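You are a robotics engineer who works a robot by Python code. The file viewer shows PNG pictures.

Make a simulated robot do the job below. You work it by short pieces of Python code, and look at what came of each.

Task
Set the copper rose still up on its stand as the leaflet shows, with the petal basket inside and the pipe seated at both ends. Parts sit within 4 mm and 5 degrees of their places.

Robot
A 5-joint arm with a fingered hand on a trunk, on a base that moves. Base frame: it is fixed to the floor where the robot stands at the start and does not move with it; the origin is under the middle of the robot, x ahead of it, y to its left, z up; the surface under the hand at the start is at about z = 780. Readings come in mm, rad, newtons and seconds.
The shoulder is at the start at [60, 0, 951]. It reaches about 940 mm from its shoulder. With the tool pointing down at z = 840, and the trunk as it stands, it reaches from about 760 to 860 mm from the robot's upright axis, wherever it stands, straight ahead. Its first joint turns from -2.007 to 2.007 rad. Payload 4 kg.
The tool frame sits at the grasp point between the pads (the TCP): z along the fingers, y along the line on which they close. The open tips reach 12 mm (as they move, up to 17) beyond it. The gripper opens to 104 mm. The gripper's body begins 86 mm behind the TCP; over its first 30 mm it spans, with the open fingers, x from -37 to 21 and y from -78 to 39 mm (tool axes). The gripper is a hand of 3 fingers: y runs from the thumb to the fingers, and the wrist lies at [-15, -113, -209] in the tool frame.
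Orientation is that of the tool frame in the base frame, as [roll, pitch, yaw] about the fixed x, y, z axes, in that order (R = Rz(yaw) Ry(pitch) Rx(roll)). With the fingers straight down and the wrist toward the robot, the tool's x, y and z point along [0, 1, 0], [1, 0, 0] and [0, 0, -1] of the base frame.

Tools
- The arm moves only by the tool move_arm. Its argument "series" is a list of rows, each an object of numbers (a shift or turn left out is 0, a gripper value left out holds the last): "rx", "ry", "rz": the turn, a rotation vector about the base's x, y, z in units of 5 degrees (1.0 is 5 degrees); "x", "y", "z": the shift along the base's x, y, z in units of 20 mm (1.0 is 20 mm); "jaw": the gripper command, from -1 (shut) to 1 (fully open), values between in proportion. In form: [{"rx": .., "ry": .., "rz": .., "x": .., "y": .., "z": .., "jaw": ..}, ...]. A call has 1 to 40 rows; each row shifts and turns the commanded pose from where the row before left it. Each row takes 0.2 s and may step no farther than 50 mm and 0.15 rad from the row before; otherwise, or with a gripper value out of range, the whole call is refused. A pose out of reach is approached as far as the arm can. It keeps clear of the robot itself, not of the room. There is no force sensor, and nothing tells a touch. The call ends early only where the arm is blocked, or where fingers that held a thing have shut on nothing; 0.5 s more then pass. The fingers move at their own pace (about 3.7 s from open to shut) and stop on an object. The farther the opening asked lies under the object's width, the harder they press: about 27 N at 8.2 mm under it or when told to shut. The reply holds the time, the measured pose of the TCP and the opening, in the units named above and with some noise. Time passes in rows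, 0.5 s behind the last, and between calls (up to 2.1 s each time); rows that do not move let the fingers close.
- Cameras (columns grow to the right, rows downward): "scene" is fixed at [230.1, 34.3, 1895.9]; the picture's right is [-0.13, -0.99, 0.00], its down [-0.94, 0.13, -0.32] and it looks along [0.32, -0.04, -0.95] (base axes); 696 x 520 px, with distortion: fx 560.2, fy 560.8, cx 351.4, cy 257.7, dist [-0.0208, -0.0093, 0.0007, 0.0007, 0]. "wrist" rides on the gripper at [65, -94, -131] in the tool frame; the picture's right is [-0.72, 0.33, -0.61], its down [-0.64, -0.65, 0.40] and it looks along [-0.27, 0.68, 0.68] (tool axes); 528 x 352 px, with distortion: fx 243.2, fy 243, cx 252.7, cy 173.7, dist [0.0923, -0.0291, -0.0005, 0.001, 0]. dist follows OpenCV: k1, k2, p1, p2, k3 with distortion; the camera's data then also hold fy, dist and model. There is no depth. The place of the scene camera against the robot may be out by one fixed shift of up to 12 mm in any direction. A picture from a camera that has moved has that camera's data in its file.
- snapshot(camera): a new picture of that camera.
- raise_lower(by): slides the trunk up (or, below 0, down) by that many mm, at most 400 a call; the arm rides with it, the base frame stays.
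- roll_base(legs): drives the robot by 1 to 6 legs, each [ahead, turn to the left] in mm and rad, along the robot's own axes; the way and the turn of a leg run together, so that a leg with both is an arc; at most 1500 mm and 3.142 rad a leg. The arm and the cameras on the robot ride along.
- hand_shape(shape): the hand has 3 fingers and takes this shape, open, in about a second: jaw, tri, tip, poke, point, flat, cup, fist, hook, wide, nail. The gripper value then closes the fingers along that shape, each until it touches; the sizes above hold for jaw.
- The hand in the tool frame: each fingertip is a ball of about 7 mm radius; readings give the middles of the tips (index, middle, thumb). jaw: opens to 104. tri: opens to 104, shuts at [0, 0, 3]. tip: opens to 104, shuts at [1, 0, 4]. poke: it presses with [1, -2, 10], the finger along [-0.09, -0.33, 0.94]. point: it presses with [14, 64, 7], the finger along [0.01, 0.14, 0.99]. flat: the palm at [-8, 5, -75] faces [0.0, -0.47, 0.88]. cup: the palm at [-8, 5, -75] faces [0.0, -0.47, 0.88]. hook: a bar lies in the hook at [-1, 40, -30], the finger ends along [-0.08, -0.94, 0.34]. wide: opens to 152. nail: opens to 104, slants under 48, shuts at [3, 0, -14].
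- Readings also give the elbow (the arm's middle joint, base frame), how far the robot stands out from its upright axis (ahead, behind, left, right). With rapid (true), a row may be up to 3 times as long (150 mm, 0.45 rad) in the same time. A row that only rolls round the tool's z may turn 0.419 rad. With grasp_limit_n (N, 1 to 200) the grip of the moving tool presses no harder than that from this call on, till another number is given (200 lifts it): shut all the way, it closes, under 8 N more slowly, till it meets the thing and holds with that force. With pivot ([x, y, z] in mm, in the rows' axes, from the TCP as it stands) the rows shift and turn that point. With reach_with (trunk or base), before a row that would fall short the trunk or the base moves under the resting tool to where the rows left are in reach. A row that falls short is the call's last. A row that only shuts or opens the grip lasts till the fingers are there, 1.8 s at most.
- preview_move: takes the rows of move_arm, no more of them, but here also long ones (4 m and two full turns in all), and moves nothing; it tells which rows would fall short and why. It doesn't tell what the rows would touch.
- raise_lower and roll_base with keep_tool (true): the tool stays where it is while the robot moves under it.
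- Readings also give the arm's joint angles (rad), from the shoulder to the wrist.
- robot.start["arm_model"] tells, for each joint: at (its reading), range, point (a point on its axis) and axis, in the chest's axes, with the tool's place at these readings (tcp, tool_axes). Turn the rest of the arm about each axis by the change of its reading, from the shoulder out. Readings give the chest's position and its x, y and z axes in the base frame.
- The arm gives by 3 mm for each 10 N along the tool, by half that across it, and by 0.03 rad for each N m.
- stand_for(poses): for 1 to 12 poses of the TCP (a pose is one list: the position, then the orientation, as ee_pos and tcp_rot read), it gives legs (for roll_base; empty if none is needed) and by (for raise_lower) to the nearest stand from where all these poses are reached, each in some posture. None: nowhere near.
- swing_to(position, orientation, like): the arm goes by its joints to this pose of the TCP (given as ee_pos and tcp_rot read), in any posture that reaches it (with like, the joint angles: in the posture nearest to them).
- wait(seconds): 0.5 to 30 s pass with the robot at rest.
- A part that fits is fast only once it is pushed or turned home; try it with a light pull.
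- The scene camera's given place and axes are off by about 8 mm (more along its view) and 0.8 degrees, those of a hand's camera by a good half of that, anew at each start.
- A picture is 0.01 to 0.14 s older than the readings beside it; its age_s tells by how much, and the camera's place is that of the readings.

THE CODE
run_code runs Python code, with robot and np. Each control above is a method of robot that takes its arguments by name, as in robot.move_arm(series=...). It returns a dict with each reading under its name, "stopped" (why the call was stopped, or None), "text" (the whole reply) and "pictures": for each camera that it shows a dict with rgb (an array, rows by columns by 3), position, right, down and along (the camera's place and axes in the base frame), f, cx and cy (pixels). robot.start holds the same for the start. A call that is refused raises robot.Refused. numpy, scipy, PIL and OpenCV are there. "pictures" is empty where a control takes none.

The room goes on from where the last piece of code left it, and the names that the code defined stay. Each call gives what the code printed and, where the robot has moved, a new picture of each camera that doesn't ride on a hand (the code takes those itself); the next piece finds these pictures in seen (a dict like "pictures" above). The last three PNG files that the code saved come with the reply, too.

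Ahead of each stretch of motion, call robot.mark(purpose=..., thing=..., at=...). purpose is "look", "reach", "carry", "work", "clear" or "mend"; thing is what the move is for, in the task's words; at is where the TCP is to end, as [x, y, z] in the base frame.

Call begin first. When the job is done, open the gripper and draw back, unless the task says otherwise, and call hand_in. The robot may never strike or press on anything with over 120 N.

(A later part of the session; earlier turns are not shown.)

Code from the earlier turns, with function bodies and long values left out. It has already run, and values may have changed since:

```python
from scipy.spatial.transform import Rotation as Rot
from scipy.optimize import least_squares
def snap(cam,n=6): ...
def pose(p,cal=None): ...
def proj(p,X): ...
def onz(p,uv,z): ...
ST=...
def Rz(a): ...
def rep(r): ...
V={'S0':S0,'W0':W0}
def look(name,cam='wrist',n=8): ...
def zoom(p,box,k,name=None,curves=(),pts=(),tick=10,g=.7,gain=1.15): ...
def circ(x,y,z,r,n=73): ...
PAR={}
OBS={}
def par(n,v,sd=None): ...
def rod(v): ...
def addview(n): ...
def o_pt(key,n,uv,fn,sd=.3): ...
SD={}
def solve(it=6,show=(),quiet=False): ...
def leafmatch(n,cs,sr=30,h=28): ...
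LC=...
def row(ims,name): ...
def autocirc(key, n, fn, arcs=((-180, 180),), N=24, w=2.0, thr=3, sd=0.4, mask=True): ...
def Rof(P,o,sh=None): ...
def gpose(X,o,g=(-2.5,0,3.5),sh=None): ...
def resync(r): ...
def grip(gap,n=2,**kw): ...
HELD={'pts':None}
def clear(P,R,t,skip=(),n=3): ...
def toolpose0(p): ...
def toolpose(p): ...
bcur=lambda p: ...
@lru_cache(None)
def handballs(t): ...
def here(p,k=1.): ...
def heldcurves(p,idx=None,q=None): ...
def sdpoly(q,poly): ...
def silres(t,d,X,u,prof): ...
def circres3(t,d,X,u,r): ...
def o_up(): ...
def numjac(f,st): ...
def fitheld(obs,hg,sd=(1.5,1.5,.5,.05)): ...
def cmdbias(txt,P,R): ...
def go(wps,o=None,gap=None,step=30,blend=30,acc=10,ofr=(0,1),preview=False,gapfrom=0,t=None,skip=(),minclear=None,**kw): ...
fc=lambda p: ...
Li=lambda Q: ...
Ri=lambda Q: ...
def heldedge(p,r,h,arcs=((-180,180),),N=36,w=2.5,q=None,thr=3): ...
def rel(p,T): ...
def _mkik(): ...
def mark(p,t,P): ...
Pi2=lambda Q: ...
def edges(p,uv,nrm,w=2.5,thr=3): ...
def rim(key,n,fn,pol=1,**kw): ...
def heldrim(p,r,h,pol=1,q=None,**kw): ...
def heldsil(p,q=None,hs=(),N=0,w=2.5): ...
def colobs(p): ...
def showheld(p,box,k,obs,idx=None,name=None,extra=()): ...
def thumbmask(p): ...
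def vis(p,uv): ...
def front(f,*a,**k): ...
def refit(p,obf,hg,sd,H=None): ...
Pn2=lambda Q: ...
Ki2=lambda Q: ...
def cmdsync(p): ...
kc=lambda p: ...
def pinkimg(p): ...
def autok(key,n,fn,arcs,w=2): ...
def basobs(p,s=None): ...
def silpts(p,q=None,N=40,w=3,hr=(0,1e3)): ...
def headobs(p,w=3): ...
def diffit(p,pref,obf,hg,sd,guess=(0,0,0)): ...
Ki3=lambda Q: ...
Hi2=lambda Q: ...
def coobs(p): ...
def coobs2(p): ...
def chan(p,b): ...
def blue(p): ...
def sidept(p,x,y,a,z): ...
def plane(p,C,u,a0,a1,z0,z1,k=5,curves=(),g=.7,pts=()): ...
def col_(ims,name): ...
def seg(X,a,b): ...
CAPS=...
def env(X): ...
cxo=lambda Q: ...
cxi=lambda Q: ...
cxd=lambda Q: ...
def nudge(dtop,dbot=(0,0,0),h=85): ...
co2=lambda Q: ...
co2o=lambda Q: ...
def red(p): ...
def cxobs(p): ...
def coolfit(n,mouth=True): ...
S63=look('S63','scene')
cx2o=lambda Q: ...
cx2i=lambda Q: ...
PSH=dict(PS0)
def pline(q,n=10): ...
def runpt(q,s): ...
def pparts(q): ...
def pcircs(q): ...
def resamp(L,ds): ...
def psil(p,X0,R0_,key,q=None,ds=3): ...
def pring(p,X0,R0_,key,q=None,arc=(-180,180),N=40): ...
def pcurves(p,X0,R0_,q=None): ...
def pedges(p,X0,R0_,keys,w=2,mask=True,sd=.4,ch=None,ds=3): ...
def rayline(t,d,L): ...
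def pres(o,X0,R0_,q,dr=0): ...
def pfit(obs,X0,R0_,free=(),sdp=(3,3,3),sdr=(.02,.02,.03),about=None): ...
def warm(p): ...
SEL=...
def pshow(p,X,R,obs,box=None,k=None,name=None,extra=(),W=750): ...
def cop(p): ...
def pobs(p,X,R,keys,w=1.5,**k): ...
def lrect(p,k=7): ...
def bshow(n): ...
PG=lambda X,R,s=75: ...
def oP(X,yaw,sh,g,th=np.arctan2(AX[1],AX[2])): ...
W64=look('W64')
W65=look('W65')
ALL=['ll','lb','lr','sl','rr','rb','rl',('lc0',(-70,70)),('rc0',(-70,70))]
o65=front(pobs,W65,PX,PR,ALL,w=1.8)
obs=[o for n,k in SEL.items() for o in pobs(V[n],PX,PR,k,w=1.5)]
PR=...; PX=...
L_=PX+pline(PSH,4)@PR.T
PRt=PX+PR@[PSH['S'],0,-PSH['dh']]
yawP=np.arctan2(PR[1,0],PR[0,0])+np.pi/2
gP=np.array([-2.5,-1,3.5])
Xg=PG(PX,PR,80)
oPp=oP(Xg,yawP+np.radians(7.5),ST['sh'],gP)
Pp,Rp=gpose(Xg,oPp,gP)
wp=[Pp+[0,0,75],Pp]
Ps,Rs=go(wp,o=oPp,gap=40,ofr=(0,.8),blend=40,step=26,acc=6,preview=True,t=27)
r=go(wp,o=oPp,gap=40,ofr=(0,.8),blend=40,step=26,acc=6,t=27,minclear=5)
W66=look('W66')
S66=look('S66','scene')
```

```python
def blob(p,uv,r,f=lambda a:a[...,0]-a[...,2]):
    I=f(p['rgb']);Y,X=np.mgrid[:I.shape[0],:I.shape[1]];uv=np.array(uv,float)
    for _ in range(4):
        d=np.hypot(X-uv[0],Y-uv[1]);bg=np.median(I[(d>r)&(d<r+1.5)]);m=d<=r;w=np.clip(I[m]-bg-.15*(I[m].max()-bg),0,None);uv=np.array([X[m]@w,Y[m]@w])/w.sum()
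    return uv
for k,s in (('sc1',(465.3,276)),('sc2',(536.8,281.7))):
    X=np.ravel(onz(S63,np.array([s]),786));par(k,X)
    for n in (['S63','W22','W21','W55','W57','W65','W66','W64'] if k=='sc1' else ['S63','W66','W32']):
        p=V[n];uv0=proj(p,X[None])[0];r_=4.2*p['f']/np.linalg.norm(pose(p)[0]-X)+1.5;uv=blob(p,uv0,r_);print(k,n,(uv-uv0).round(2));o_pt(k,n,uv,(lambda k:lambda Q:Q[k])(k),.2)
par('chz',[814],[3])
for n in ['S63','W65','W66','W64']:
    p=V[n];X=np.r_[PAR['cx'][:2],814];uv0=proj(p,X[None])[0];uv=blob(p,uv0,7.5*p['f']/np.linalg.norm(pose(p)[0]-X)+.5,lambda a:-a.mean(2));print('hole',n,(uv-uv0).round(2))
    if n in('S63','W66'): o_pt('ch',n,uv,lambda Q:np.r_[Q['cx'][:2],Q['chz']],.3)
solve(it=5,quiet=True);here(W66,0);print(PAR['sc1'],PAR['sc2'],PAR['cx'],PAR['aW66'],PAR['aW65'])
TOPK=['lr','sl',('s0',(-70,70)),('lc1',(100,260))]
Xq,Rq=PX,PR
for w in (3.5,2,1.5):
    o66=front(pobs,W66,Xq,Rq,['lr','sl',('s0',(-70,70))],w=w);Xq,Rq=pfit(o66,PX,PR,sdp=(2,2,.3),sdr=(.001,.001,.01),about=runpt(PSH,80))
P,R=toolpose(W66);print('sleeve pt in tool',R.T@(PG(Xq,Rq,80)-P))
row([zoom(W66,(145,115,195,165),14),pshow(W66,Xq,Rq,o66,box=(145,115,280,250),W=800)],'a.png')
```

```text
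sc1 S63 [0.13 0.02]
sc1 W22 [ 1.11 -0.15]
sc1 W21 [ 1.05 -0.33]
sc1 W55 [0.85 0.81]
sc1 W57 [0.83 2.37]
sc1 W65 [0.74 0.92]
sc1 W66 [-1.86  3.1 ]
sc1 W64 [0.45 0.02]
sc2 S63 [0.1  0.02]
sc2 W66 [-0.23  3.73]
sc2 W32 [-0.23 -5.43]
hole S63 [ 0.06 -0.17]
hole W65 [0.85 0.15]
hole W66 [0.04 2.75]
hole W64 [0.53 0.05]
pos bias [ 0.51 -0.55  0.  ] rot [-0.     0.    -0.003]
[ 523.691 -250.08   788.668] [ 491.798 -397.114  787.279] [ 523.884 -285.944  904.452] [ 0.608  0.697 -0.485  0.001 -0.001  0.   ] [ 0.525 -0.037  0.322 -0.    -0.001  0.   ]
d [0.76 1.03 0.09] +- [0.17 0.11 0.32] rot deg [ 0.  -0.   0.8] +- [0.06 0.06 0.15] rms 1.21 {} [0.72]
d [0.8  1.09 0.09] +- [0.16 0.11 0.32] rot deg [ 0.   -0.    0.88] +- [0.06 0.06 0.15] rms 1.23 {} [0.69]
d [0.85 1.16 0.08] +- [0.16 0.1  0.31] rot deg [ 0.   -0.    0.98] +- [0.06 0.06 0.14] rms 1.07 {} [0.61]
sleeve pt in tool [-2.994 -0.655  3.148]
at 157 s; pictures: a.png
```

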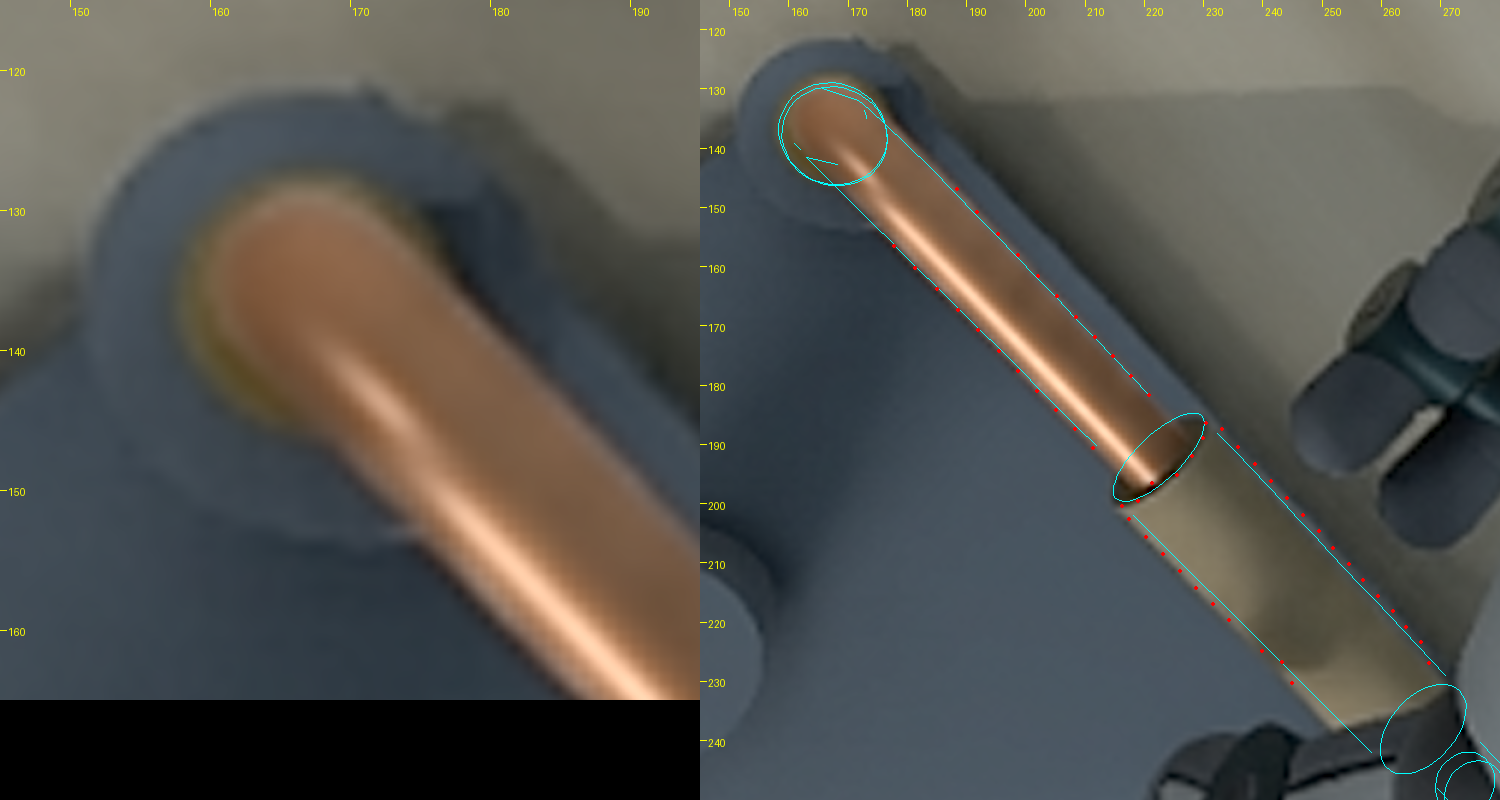

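```python
for k in [('sc2','W32'),('sc1','W57')]: OBS.pop(k)
solve(it=4,quiet=True);print(PAR['sc1'],PAR['sc2'],PAR['aW66'])
r=grip(0,1,grasp_limit_n=8)
W67=look('W67');addview('W67')
row([zoom(W66,(145,115,290,270),5),zoom(W67,(145,115,290,270),5,curves=[c for c in pcurves(W66,Xq,Rq)])],'a.png')
```

```text
[ 523.752 -250.127  788.737] [ 491.921 -396.651  789.329] [ 0.608  0.671 -0.309  0.001 -0.001 -0.   ]
t 158.5 stop None ee [586.1, -343.6, 877.5] err [ 0.2 -1.3  0.1] rerr [-0.    -0.002 -0.003] gap 8.6 
 tips [[6.3, 8.5, 3.7], [-11.4, 9.3, 3.8], [0.1, -14.9, 3.5]] q [0.503, 1.258, 0.0, 0.721, 0.0, 1.161, -0.812] chest [145.9, 190.8, 1150.8]
at 159 s; pictures: scene, a.png
```

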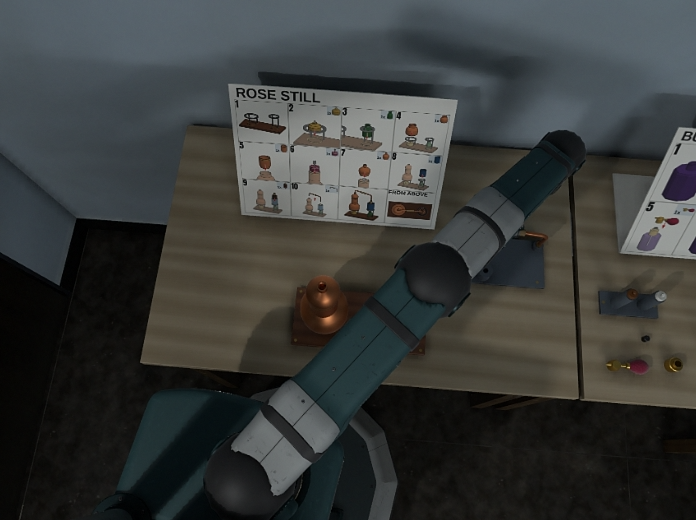

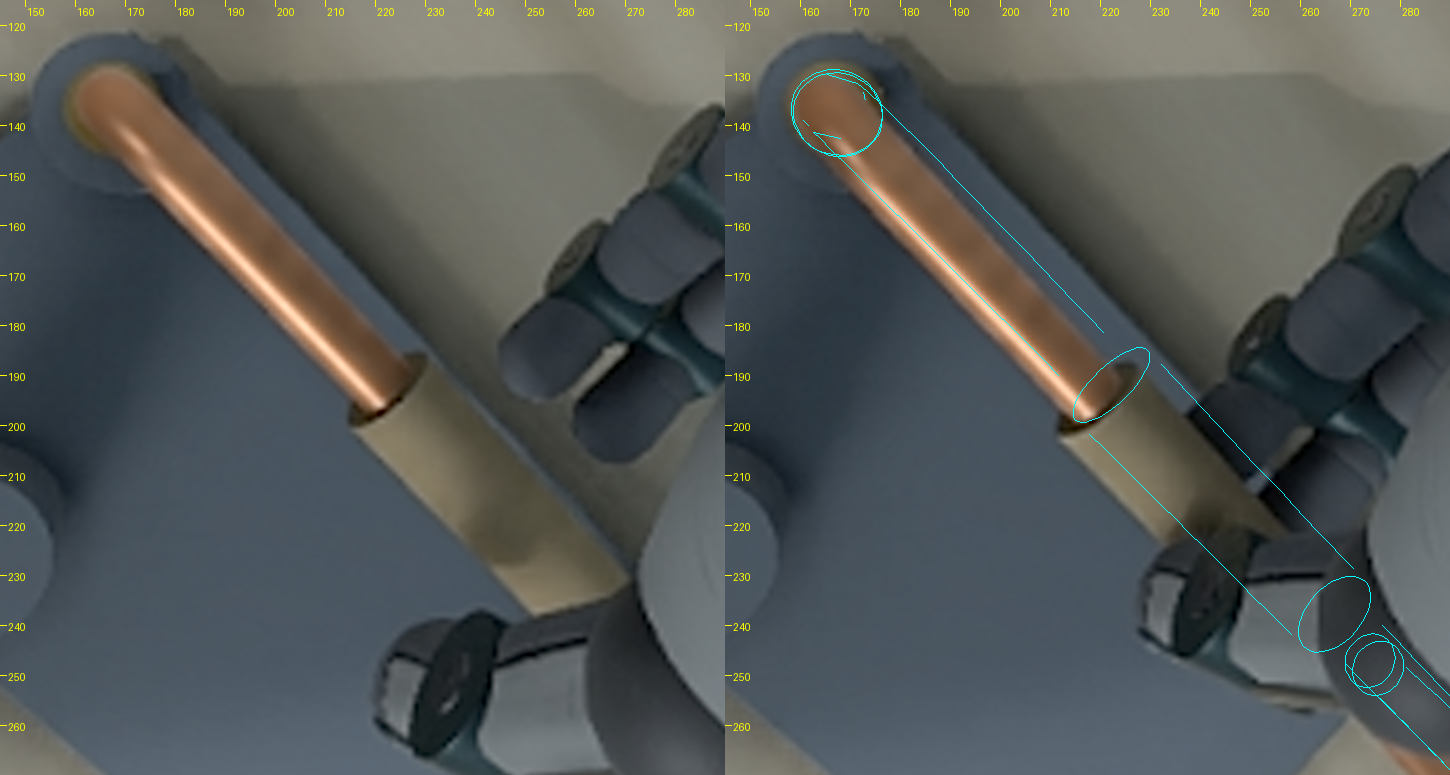

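```python
S67=look('S67','scene');addview('S67')
def yel(p):
    if 'yel' not in p: p['yel']=chan(p,np.clip((p['rgb'][...,0]-p['rgb'][...,2]+20),0,45)*2.5)
    return p['yel']
def wobs(p,X,R,w,collar=True): return front(pobs,p,X,R,['lr','sl',('s0',(-70,70))],w=w)+(front(pedges,p,X,R,[('lc1',COLARC,12)],w=w,ch=yel) if collar else [])
uv,_=pring(W66,Xq,Rq,'lc1',arc=(-180,180),N=13);print(uv.round())
def colarc(p,X,R):
    C=X+R@[0,0,PSH['hc']];t,_=pose(p);a=R.T@(t-C);a0=np.degrees(np.arctan2(a[1],a[0]));return (180-a0-105,180-a0+105)
def wobs(p,X,R,w,collar=True): return front(pobs,p,X,R,['lr','sl',('s0',(-70,70))],w=w)+(front(pedges,p,X,R,[('lc1',colarc(p,X,R),14)],w=w,ch=yel) if collar else [])
PS1=dict(PSH)
for w in (2,1.5):
    o66=wobs(W66,Xq,Rq,w)+pobs(S66,PX,PR,['rb','rl',('rc0',(-90,90),5)],w=1.4);Xq,Rq=pfit(o66,PX,PR,free=['rs','s0','rc'],sdp=(2,2,.5),sdr=(.02,.005,.02),about=runpt(PSH,80))
def prot(X,R,v,about,d=(0,0,0)): R2=R@rod(np.array(v,float));return X+R@(about+d)-R2@about,R2
X1,R1=prot(Xq,Rq,[.045,0,0],runpt(PSH,80),[0,-2.3,0])
for w in (2.5,1.5):
    o67=wobs(W67,X1,R1,w)+pobs(S67,X1,R1,['rb','rl',('rc0',(-90,90),5)],w=1.4);X1,R1=pfit(o67,PX,PR,sdp=(2,3,1.5),sdr=(.05,.02,.03),about=runpt(PSH,80))
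row([pshow(W66,Xq,Rq,o66,box=(145,115,280,250),W=750),pshow(W67,X1,R1,o67,box=(145,115,280,250),W=750)],'a.png')
row([pshow(S66,Xq,Rq,o66,box=(515,220,555,260),W=600),pshow(S67,X1,R1,o67,box=(515,220,555,260),W=600)],'b.png')
```

```text
[[163. 130.]
 [159. 133.]
 [158. 137.]
 [159. 141.]
 [163. 145.]
 [167. 146.]
 [172. 145.]
 [175. 142.]
 [176. 138.]
 [175. 134.]
 [172. 130.]
 [168. 129.]
 [163. 130.]]
d [ 0.89  0.82 -0.66] +- [0.23 0.08 0.84] rot deg [-0.3   0.    0.49] +- [0.29 0.26 0.1 ] rms 1.02 {'rs': (np.float64(7.27), np.float64(0.11)), 's0': (np.float64(49.78), np.float64(0.42)), 'rc': (np.float64(6.09), np.float64(0.16))} [-0.07  0.29]
d [ 0.89  0.78 -0.65] +- [0.23 0.08 0.82] rot deg [-0.24  0.    0.43] +- [0.28 0.26 0.1 ] rms 0.92 {'rs': (np.float64(7.3), np.float64(0.11)), 's0': (np.float64(49.74), np.float64(0.42)), 'rc': (np.float64(6.11), np.float64(0.15))} [-0.07  0.29]
d [ 1.32 -2.8  -1.08] +- [0.12 0.09 0.63] rot deg [ 4.36  1.01 -0.96] +- [0.27 0.27 0.1 ] rms 1.43 {} [0.07 0.05]
d [ 1.38 -3.03 -1.03] +- [0.11 0.09 0.61] rot deg [ 4.14  1.22 -1.18] +- [0.26 0.27 0.09] rms 0.9 {} [-0.07  0.03]
at 159 s; pictures: a.png, b.png
```

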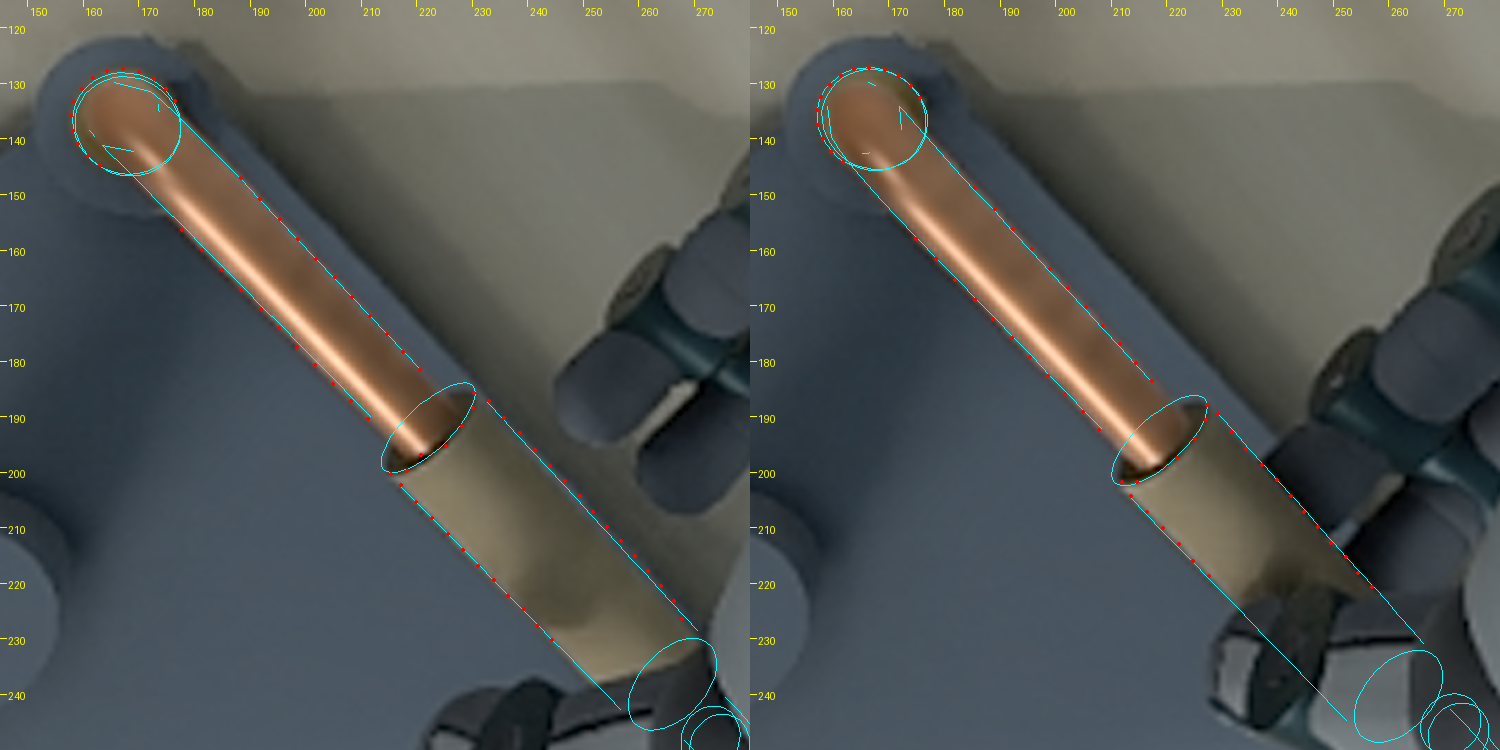

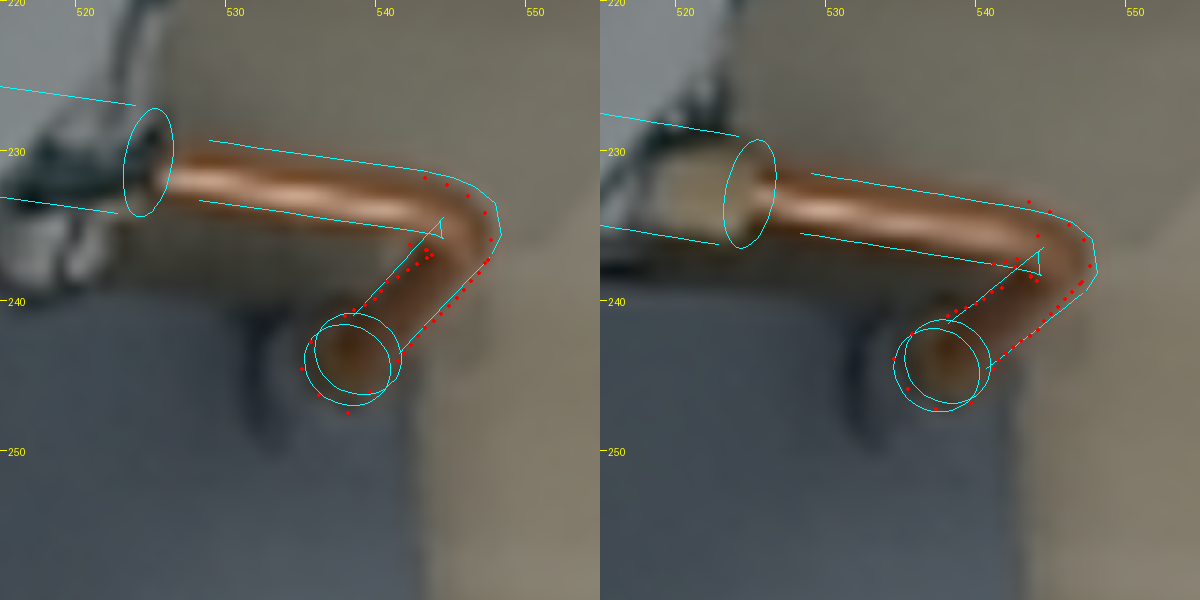

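```python
SP=14.
def sethand(p,X,R):
    P,Rt=toolpose(p);PH['X']=Rt.T@(X-P);PH['R']=Rt.T@R
    Lq=np.r_[[[0,0,-SP]],pline(PSH),[[PSH['S'],0,-PSH['dh']-SP]]];C,_=resamp(Lq,3);pts=np.concatenate([C+d for d in ([4,0,0],[-4,0,0],[0,4,0],[0,-4,0])]);HELD['pts']=PH['X']+pts@PH['R'].T
PH={};sethand(W67,X1,R1)
def ends(X,R,h=0): return X+R@[0,0,h],X+R@[PSH['S'],0,h-PSH['dh']]
def socks(): return PAR['hd2']+[0,0,1.55],PAR['cx2'].copy()
def placepose(wr=.35,wp_=1.,h=-SP):
    SL,SR=socks()
    def f(x):
        P=x[:3];Rt=Rof(P,x[3:]);X=P+Rt@PH['X'];R=Rt@PH['R'];a,b=ends(X,R,h)
        return np.r_[(a-SL)[:2],(b-SR)[:2],(a-SL)[2]+(b-SR)[2],.3*wp_*((a-SL)[2]-(b-SR)[2]),wr*np.degrees(R[2,1])]
    r=least_squares(f,[460,-25,1060,.646,-.5],x_scale=[1,1,1,.01,.01]);print('res',r.fun.round(2),'dz L-R',(r.fun[5]/.3/wp_).round(1),'roll',(r.fun[6]/wr).round(1));return r.x[:3],r.x[3:]
Pk,oK=placepose(1);print(Pk,oK)
up=R1[:,2]*[1,1,1];up=up-PR[:,0]*(up@PR[:,0]);print(up)
CAPS.pop('pipe',None)
wp=[ST['P']+up*55,[540,-235,Pk[2]+25],Pk+[0,0,36],Pk+[0,0,12]]
Ps,Rs=go(wp,o=oK,ofr=(.1,.9),blend=[28,80,22],step=32,acc=5,preview=True,skip=['table','posts'])
for p,r_ in zip(Ps,Rs): print(p.round(0),clear(p,r_,10,(),2),np.degrees(Rot.from_matrix(r_@ST['R'].T).as_rotvec()).round(1))
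```

```text
res [-0.18 -1.17  0.2   1.19  0.    2.39  1.47] dz L-R 8.0 roll 1.5
[ 460.827  -28.692 1063.913] [ 0.697 -0.56 ]
[-0.07   0.016  0.997]
rows 21 clearance (8.5, 'coilsock', 'held', 20) q [0.068 0.741 0.999] [1.244 2.112 1.201] | every row is in reach | bias [ 0.5 -0.2 -0.4]
[ 586. -342.  880.] [(-7.9, 'posts', 'held'), (8.5, 'table', 'held')] [-0.  0. -0.]
[ 585. -342.  888.] [(-7.1, 'posts', 'held'), (16.4, 'table', 'held')] [-0. -0. -0.]
[ 584. -342.  901.] [(5.1, 'posts', 'held'), (29.4, 'table', 'held')] [ 0.   0.  -0.1]
[ 583. -340.  919.] [(22.8, 'posts', 'held'), (47.2, 'table', 'held')] [ 0.   0.  -0.1]
[ 579. -334.  941.] [(45.0, 'posts', 'held'), (68.9, 'table', 'held')] [ 0.1  0.  -0.4]
[ 573. -320.  964.] [(71.3, 'posts', 'held'), (92.1, 'table', 'held')] [ 0.2  0.1 -0.8]
[ 567. -302.  990.] [(101.9, 'posts', 'held'), (109.7, 'coilholder', 'held')] [ 0.3  0.3 -1.5]
[ 560. -285. 1016.] [(113.6, 'posts', 'held'), (121.2, 'coilholder', 'held')] [ 0.5  0.5 -2.3]
[ 552. -266. 1041.] [(123.6, 'posts', 'held'), (138.6, 'coilholder', 'held')] [ 0.7  0.7 -3.2]
[ 544. -244. 1062.] [(135.1, 'cooler', 'held'), (136.8, 'posts', 'held')] [ 1.   0.9 -4. ]
[ 534. -218. 1078.] [(131.4, 'coilsock', 'held'), (131.4, 'cooler', 'held')] [ 1.2  1.1 -4.6]
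[ 523. -190. 1089.] [(123.4, 'coilsock', 'held'), (128.5, 'cooler', 'held')] [ 1.3  1.4 -5. ]
[ 511. -161. 1093.] [(116.2, 'cooler', 'held'), (118.1, 'coilsock', 'held')] [ 1.5  1.6 -5. ]
[ 500. -131. 1094.] [(89.3, 'cooler', 'held'), (94.6, 'coil', 'held')] [ 1.6  1.8 -4.7]
[ 489. -101. 1096.] [(67.5, 'cooler', 'held'), (68.4, 'coilsock', 'held')] [ 1.7  2.  -4. ]
[ 479.  -75. 1097.] [(46.1, 'coilsock', 'held'), (56.3, 'headneck', 'held')] [ 1.8  2.2 -2.9]
[ 470.  -54. 1099.] [(33.9, 'coilsock', 'held'), (42.6, 'headneck', 'held')] [ 1.8  2.3 -1.5]
[ 464.  -37. 1097.] [(29.3, 'coilsock', 'held'), (36.4, 'headneck', 'held')] [1.7 2.3 0. ]
[ 461.  -30. 1087.] [(19.4, 'coilsock', 'held'), (26.5, 'headneck', 'held')] [1.7 2.3 0.8]
[ 461.  -29. 1079.] [(11.5, 'coilsock', 'held'), (18.6, 'headneck', 'held')] [1.7 2.3 0.9]
[ 461.  -29. 1076.] [(8.5, 'coilsock', 'held'), (15.6, 'headneck', 'held')] [1.7 2.3 0.9]
at 159 s; pictures: scene
```

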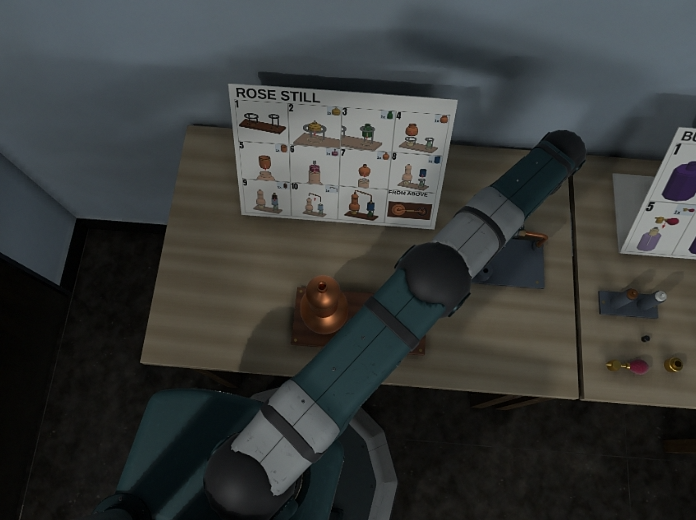

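```python
Pk,oK=placepose(.55);print(Pk,oK)
wp=[ST['P']+up*55,[540,-235,Pk[2]+20],Pk+[0,0,34],Pk+[0,0,12]]
mark('carry','pipe',Pk-[0,0,14])
r=go(wp,o=oK,ofr=(.15,.95),blend=[28,80,20],step=30,acc=4,skip=['table','posts'],minclear=5)
W68=look('W68');addview('W68');S68=look('S68','scene');addview('S68');print(leafmatch('W68',LC,10));solve(it=3,quiet=True);here(W68,0)
def inhand(p): P,R=toolpose(p);return P+R@PH['X'],R@PH['R']
X2,R2=inhand(W68)
def sockc(p): return [proj(p,circ(*s,r_)) for s in socks() for r_ in (8.25,)]
row([zoom(W68,(0,0,528,352),1.6,tick=50),pshow(W68,X2,R2,[],box=(135,105,280,250),W=750,extra=sockc(W68))],'a.png')
row([zoom(S68,(370,265,440,330),11),pshow(S68,X2,R2,[],box=(370,265,440,330),k=11,extra=sockc(S68))],'b.png')
```

```text
res [-0.14 -0.74  0.15  0.74  0.    1.76  1.78] dz L-R 5.9 roll 3.2
[ 459.111  -27.496 1064.073] [ 0.663 -0.549]
rows 23 clearance (9.5, 'coilsock', 'held', 22) q [0.04  0.74  0.965] [1.245 2.142 1.196] | every row is in reach | bias [ 0.5  0.  -0.6]
t 163.4 stop None ee [459.7, -26.3, 1075.7] err [ 0.6  1.2 -0.4] rerr [-0.001 -0.002 -0.005] gap 8.5 
 tips [[6.3, 8.5, 3.7], [-11.4, 9.3, 3.8], [0.1, -14.9, 3.5]] q [0.23, 0.052, 0.0, 2.142, 0.0, 0.962, -0.541] chest [145.9, 190.9, 1150.8]
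11
pos bias [0.11 1.59 0.62] rot [-0.001 -0.002 -0.006]
at 163 s; pictures: scene, a.png, b.png
```

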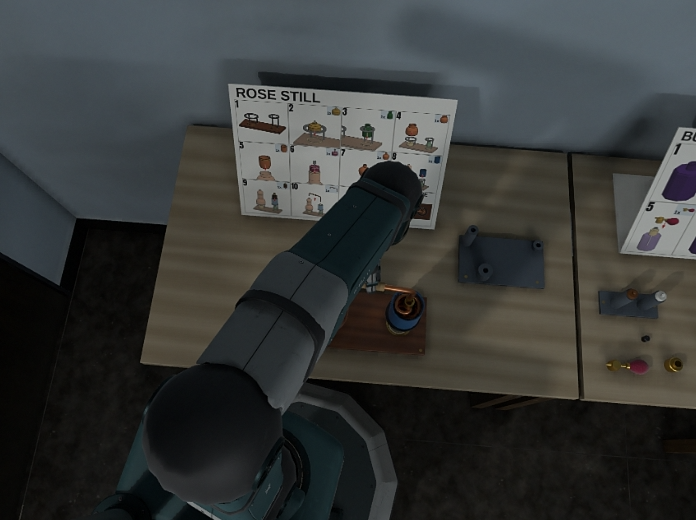

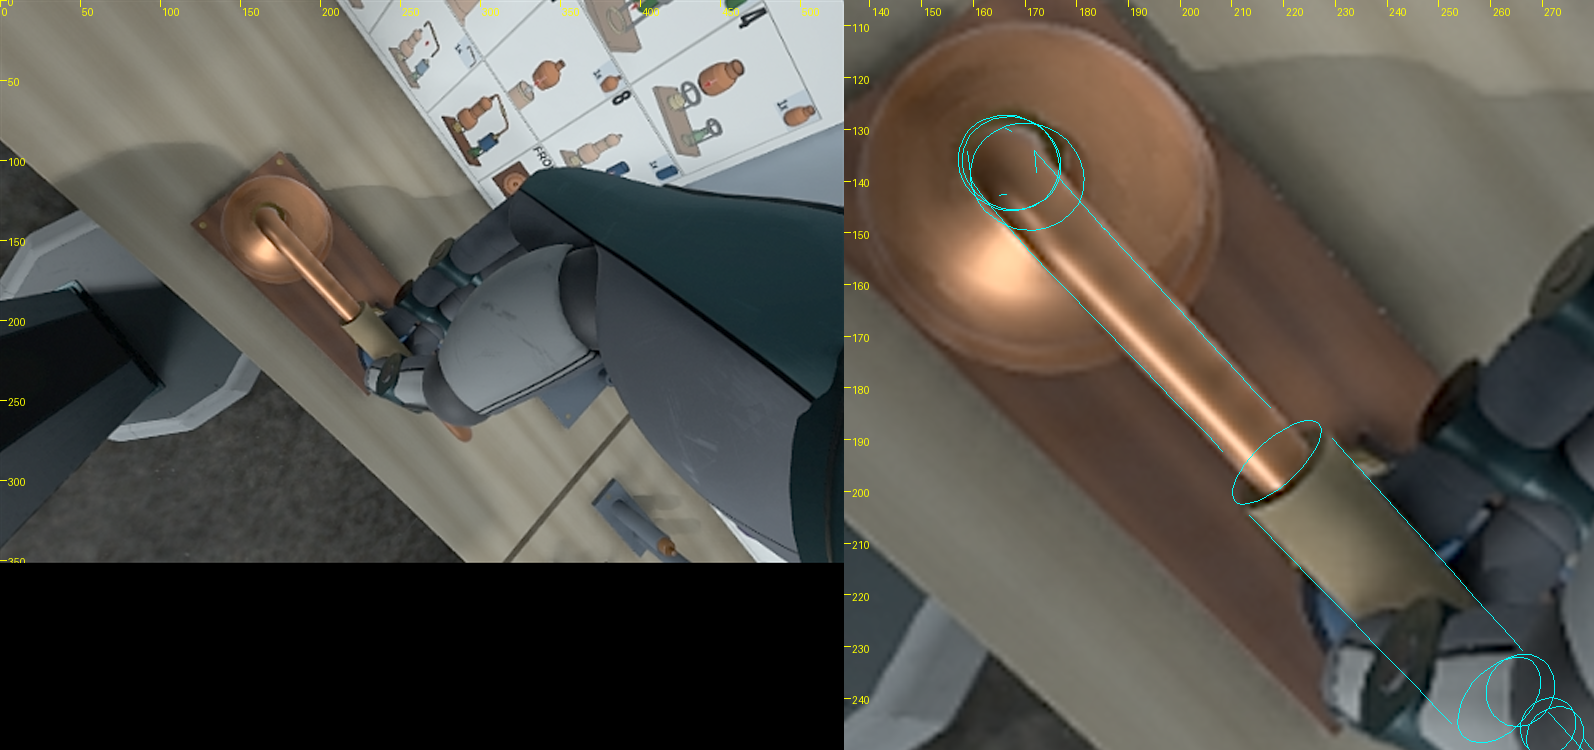

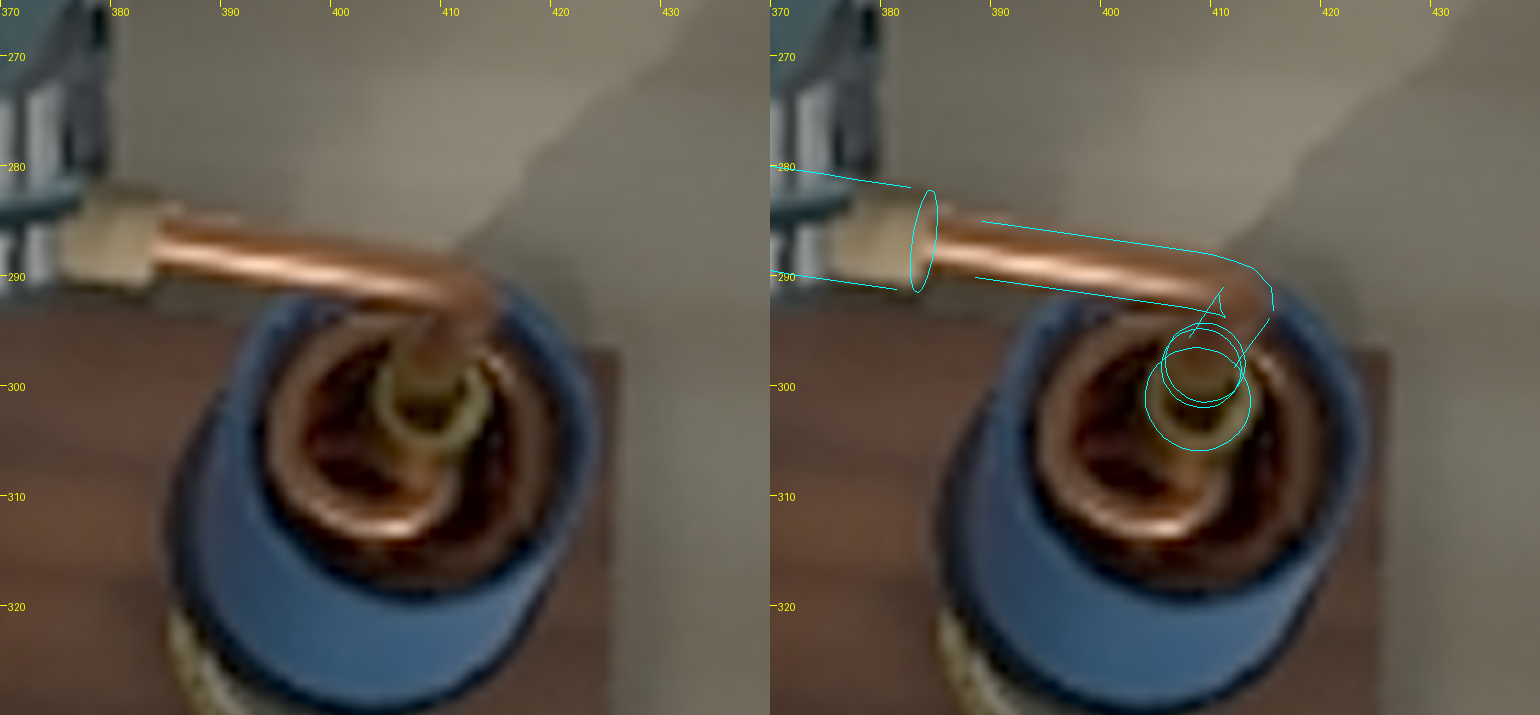

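```python
def enh(p,box,k,curves=(),sat=2.2):
    q=dict(p);x0,y0,x1,y1=box;a=p['rgb'];l=np.log(np.clip(a,0,255)+12);m=l.mean(2,keepdims=True);c=l-m;c0=c[y0:y1,x0:x1].mean((0,1));ms=m[y0:y1,x0:x1]
    q['rgb']=np.clip(30+190*(m-ms.min())/(np.percentile(ms,98)-ms.min())+(c-c0*.7)*150*sat,0,255);return zoom(q,box,k,None,curves,g=1,gain=1,tick=5)
def tipc(p,X,R,r_=4): return [proj(p,circ(*e,r_)) for e in ends(X,R,-SP)]
bx=(148,118,192,162)
row([enh(W67,bx,12),enh(W68,bx,12),enh(W68,bx,12,sockc(W68)+[pring(W68,X2,R2,'lc1')[0]])],'a.png')
bx=(270,250,305,285)
row([zoom(W66,bx,14,curves=pcurves(W66,Xq,Rq)),zoom(W67,bx,14,curves=pcurves(W67,X1,R1)),zoom(W68,bx,14,curves=pcurves(W68,X2,R2))],'b.png')
S68['rgb']=np.mean([snap('scene',4)['rgb'] for _ in range(3)]+[S68['rgb']],0);[S68.pop(k,None) for k in('spl','cop','yel')]
bx=(396,284,422,312)
row([enh(S68,bx,22,sat=1.5),enh(S68,bx,22,sockc(S68)+[pring(S68,X2,R2,'rc1')[0]]+tipc(S68,X2,R2),sat=1.5)],'c.png')
print([ (e-s).round(1) for e,s in zip(ends(X2,R2,-SP),socks())])
```

```text
[array([ 0.4,  0.8, 15.5]), array([0.1, 2.3, 9.7])]
at 163 s; pictures: a.png, b.png, c.png
```

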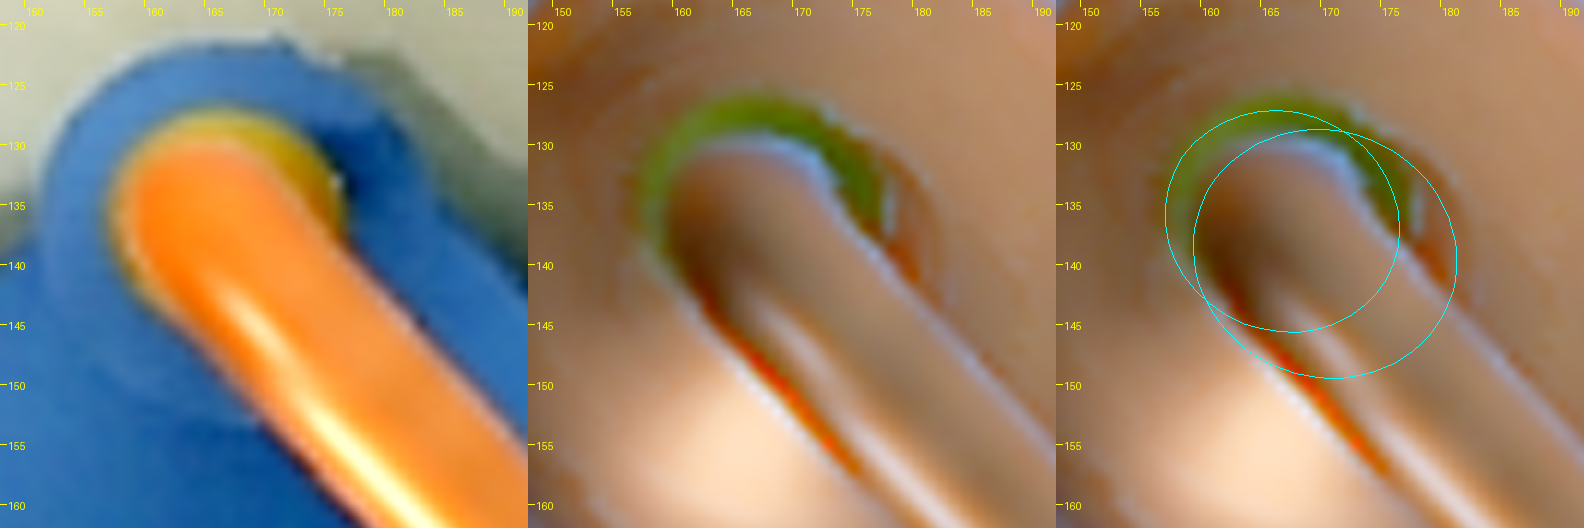

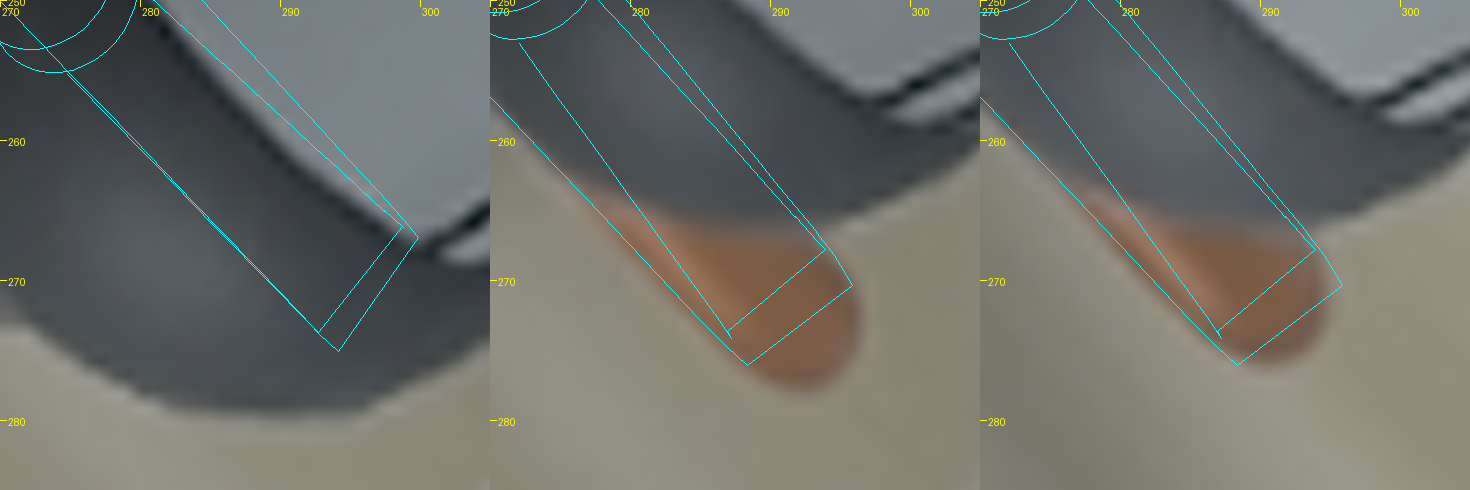

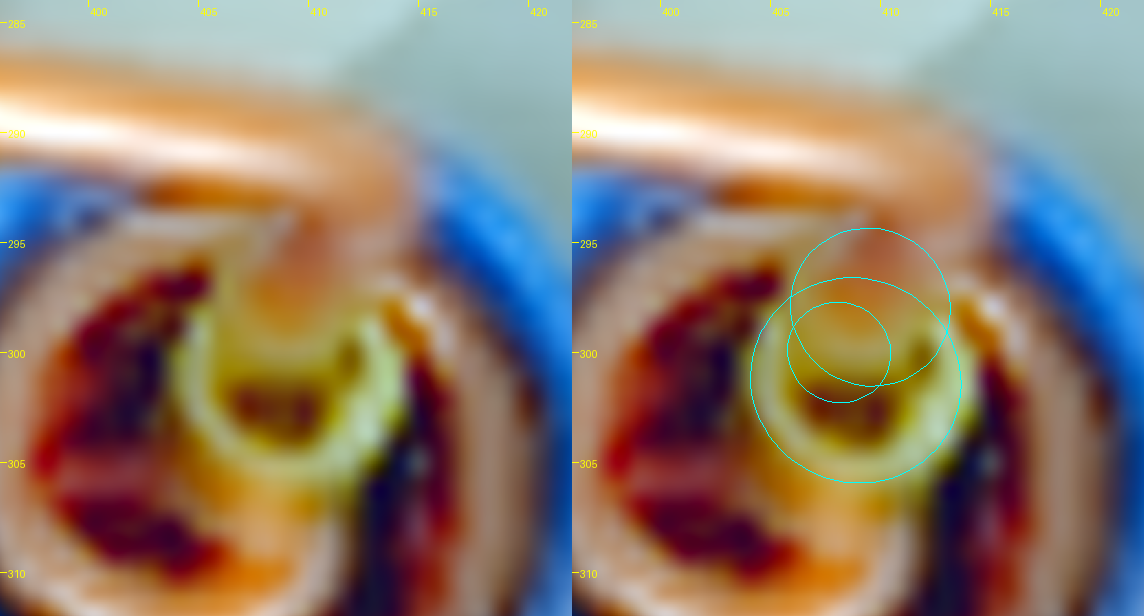

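```python
def cap(p,X,R,key,angs):
    L=X+pline(PSH,30)@R.T;L=L[1:31] if key=='lb' else L[31:61];uv=proj(p,L);c=proj(p,np.array([PG(X,R,70),PG(X,R,80)]));e=(c[1]-c[0])*(1 if key=='rb' else -1);e/=np.linalg.norm(e);C=L[(uv@e).argmax()]
    t,_=pose(p);v=(C-t)/np.linalg.norm(C-t);a=R[:,0]*(1 if key=='rb' else -1);a=a-v*(a@v);a/=np.linalg.norm(a);b=np.cross(v,a);an=np.radians(angs);q=proj(p,C+PSH['r']*(np.outer(np.cos(an),a)+np.outer(np.sin(an),b)));n=q-proj(p,C[None]);return q,n/np.linalg.norm(n,axis=1)[:,None]
def capobs(p,X,R,w): q,n=cap(p,X,R,'rb',np.linspace(-90,90,13));return [(p,'rb',edges(p,q,n,w,3),.3)]
def grn(p):
    if 'grn' not in p: a=p['rgb']+8;p['grn']=chan(p,np.clip((a[...,1]/a[...,0]-.6)*400,0,200))
    return p['grn']
def w2obs(p,X,R,w): return front(pedges,p,X,R,['sl',('s0',(-70,70))],w=w)+front(pedges,p,X,R,[('lc1',colarc(p,X,R),14)],w=w,ch=grn)+capobs(p,X,R,w+.5)
def s2obs(p,X,R,w=1.3): return pobs(p,X,R,['rr'],w=w,sd=.4)
for w in (2.,1.5):
    o67=wobs(W67,X1,R1,w)+capobs(W67,X1,R1,w)+pobs(S67,X1,R1,['rr','rb','rl',('rc0',(-90,90),5)],w=1.4);X1,R1=pfit(o67,PX,PR,sdp=(2,3,.7),sdr=(.05,.02,.03),about=runpt(PSH,80))
sethand(W67,X1,R1);X20,R20=inhand(W68);X2,R2=X20,R20
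for w in (2.5,1.5,1.5):
    o68=w2obs(W68,X2,R2,w)+s2obs(S68,X2,R2);X2,R2=pfit(o68,X20,R20,sdp=(.5,.5,.4),sdr=(.03,.04,.03),about=runpt(PSH,80))
print([ (e-s).round(1) for e,s in zip(ends(X2,R2,-SP),socks())],'pitch',np.degrees(-R2[2,0]),'roll',np.degrees(R2[2,1]))
row([pshow(W67,X1,R1,o67,box=(145,115,305,285),W=800,extra=[cap(W67,X1,R1,k,np.linspace(-90,90,13))[0] for k in('lb','rb')]),pshow(W68,X2,R2,o68,box=(145,115,305,285),W=800,extra=[cap(W68,X2,R2,k,np.linspace(-90,90,13))[0] for k in('lb','rb')])],'a.png')
bx=(380,278,422,312)
row([enh(S68,bx,18,sat=1.5),enh(S68,bx,18,sockc(S68)+pcurves(S68,X2,R2)+tipc(S68,X2,R2),sat=1.5)],'c.png')
```

```text
d [ 1.27 -3.02 -0.46] +- [0.11 0.05 0.32] rot deg [ 4.04  1.02 -1.21] +- [0.26 0.17 0.06] rms 0.9 {} [ 0.06 -0.02]
d [ 1.31 -3.02 -0.41] +- [0.1  0.05 0.31] rot deg [ 4.02  1.09 -1.21] +- [0.26 0.16 0.06] rms 0.85 {} [ 0.05 -0.02]
d [0.23 0.07 0.33] +- [0.12 0.06 0.35] rot deg [ 0.57  1.99 -0.3 ] +- [0.48 0.19 0.08] rms 1.07 {} [ 0.35 -0.36]
d [0.22 0.08 0.2 ] +- [0.1  0.07 0.31] rot deg [ 0.05  2.08 -0.17] +- [0.46 0.16 0.07] rms 0.7 {} [ 0.34 -0.24]
d [0.22 0.09 0.24] +- [0.1  0.07 0.31] rot deg [ 0.03  2.09 -0.19] +- [0.46 0.16 0.08] rms 0.69 {} [ 0.33 -0.23]
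[array([ 0.8,  1.4, 19.1]), array([0.6, 5.1, 8.3])] pitch 3.643179035373952 roll 3.2978416911547908
at 163 s; pictures: a.png, c.png
```

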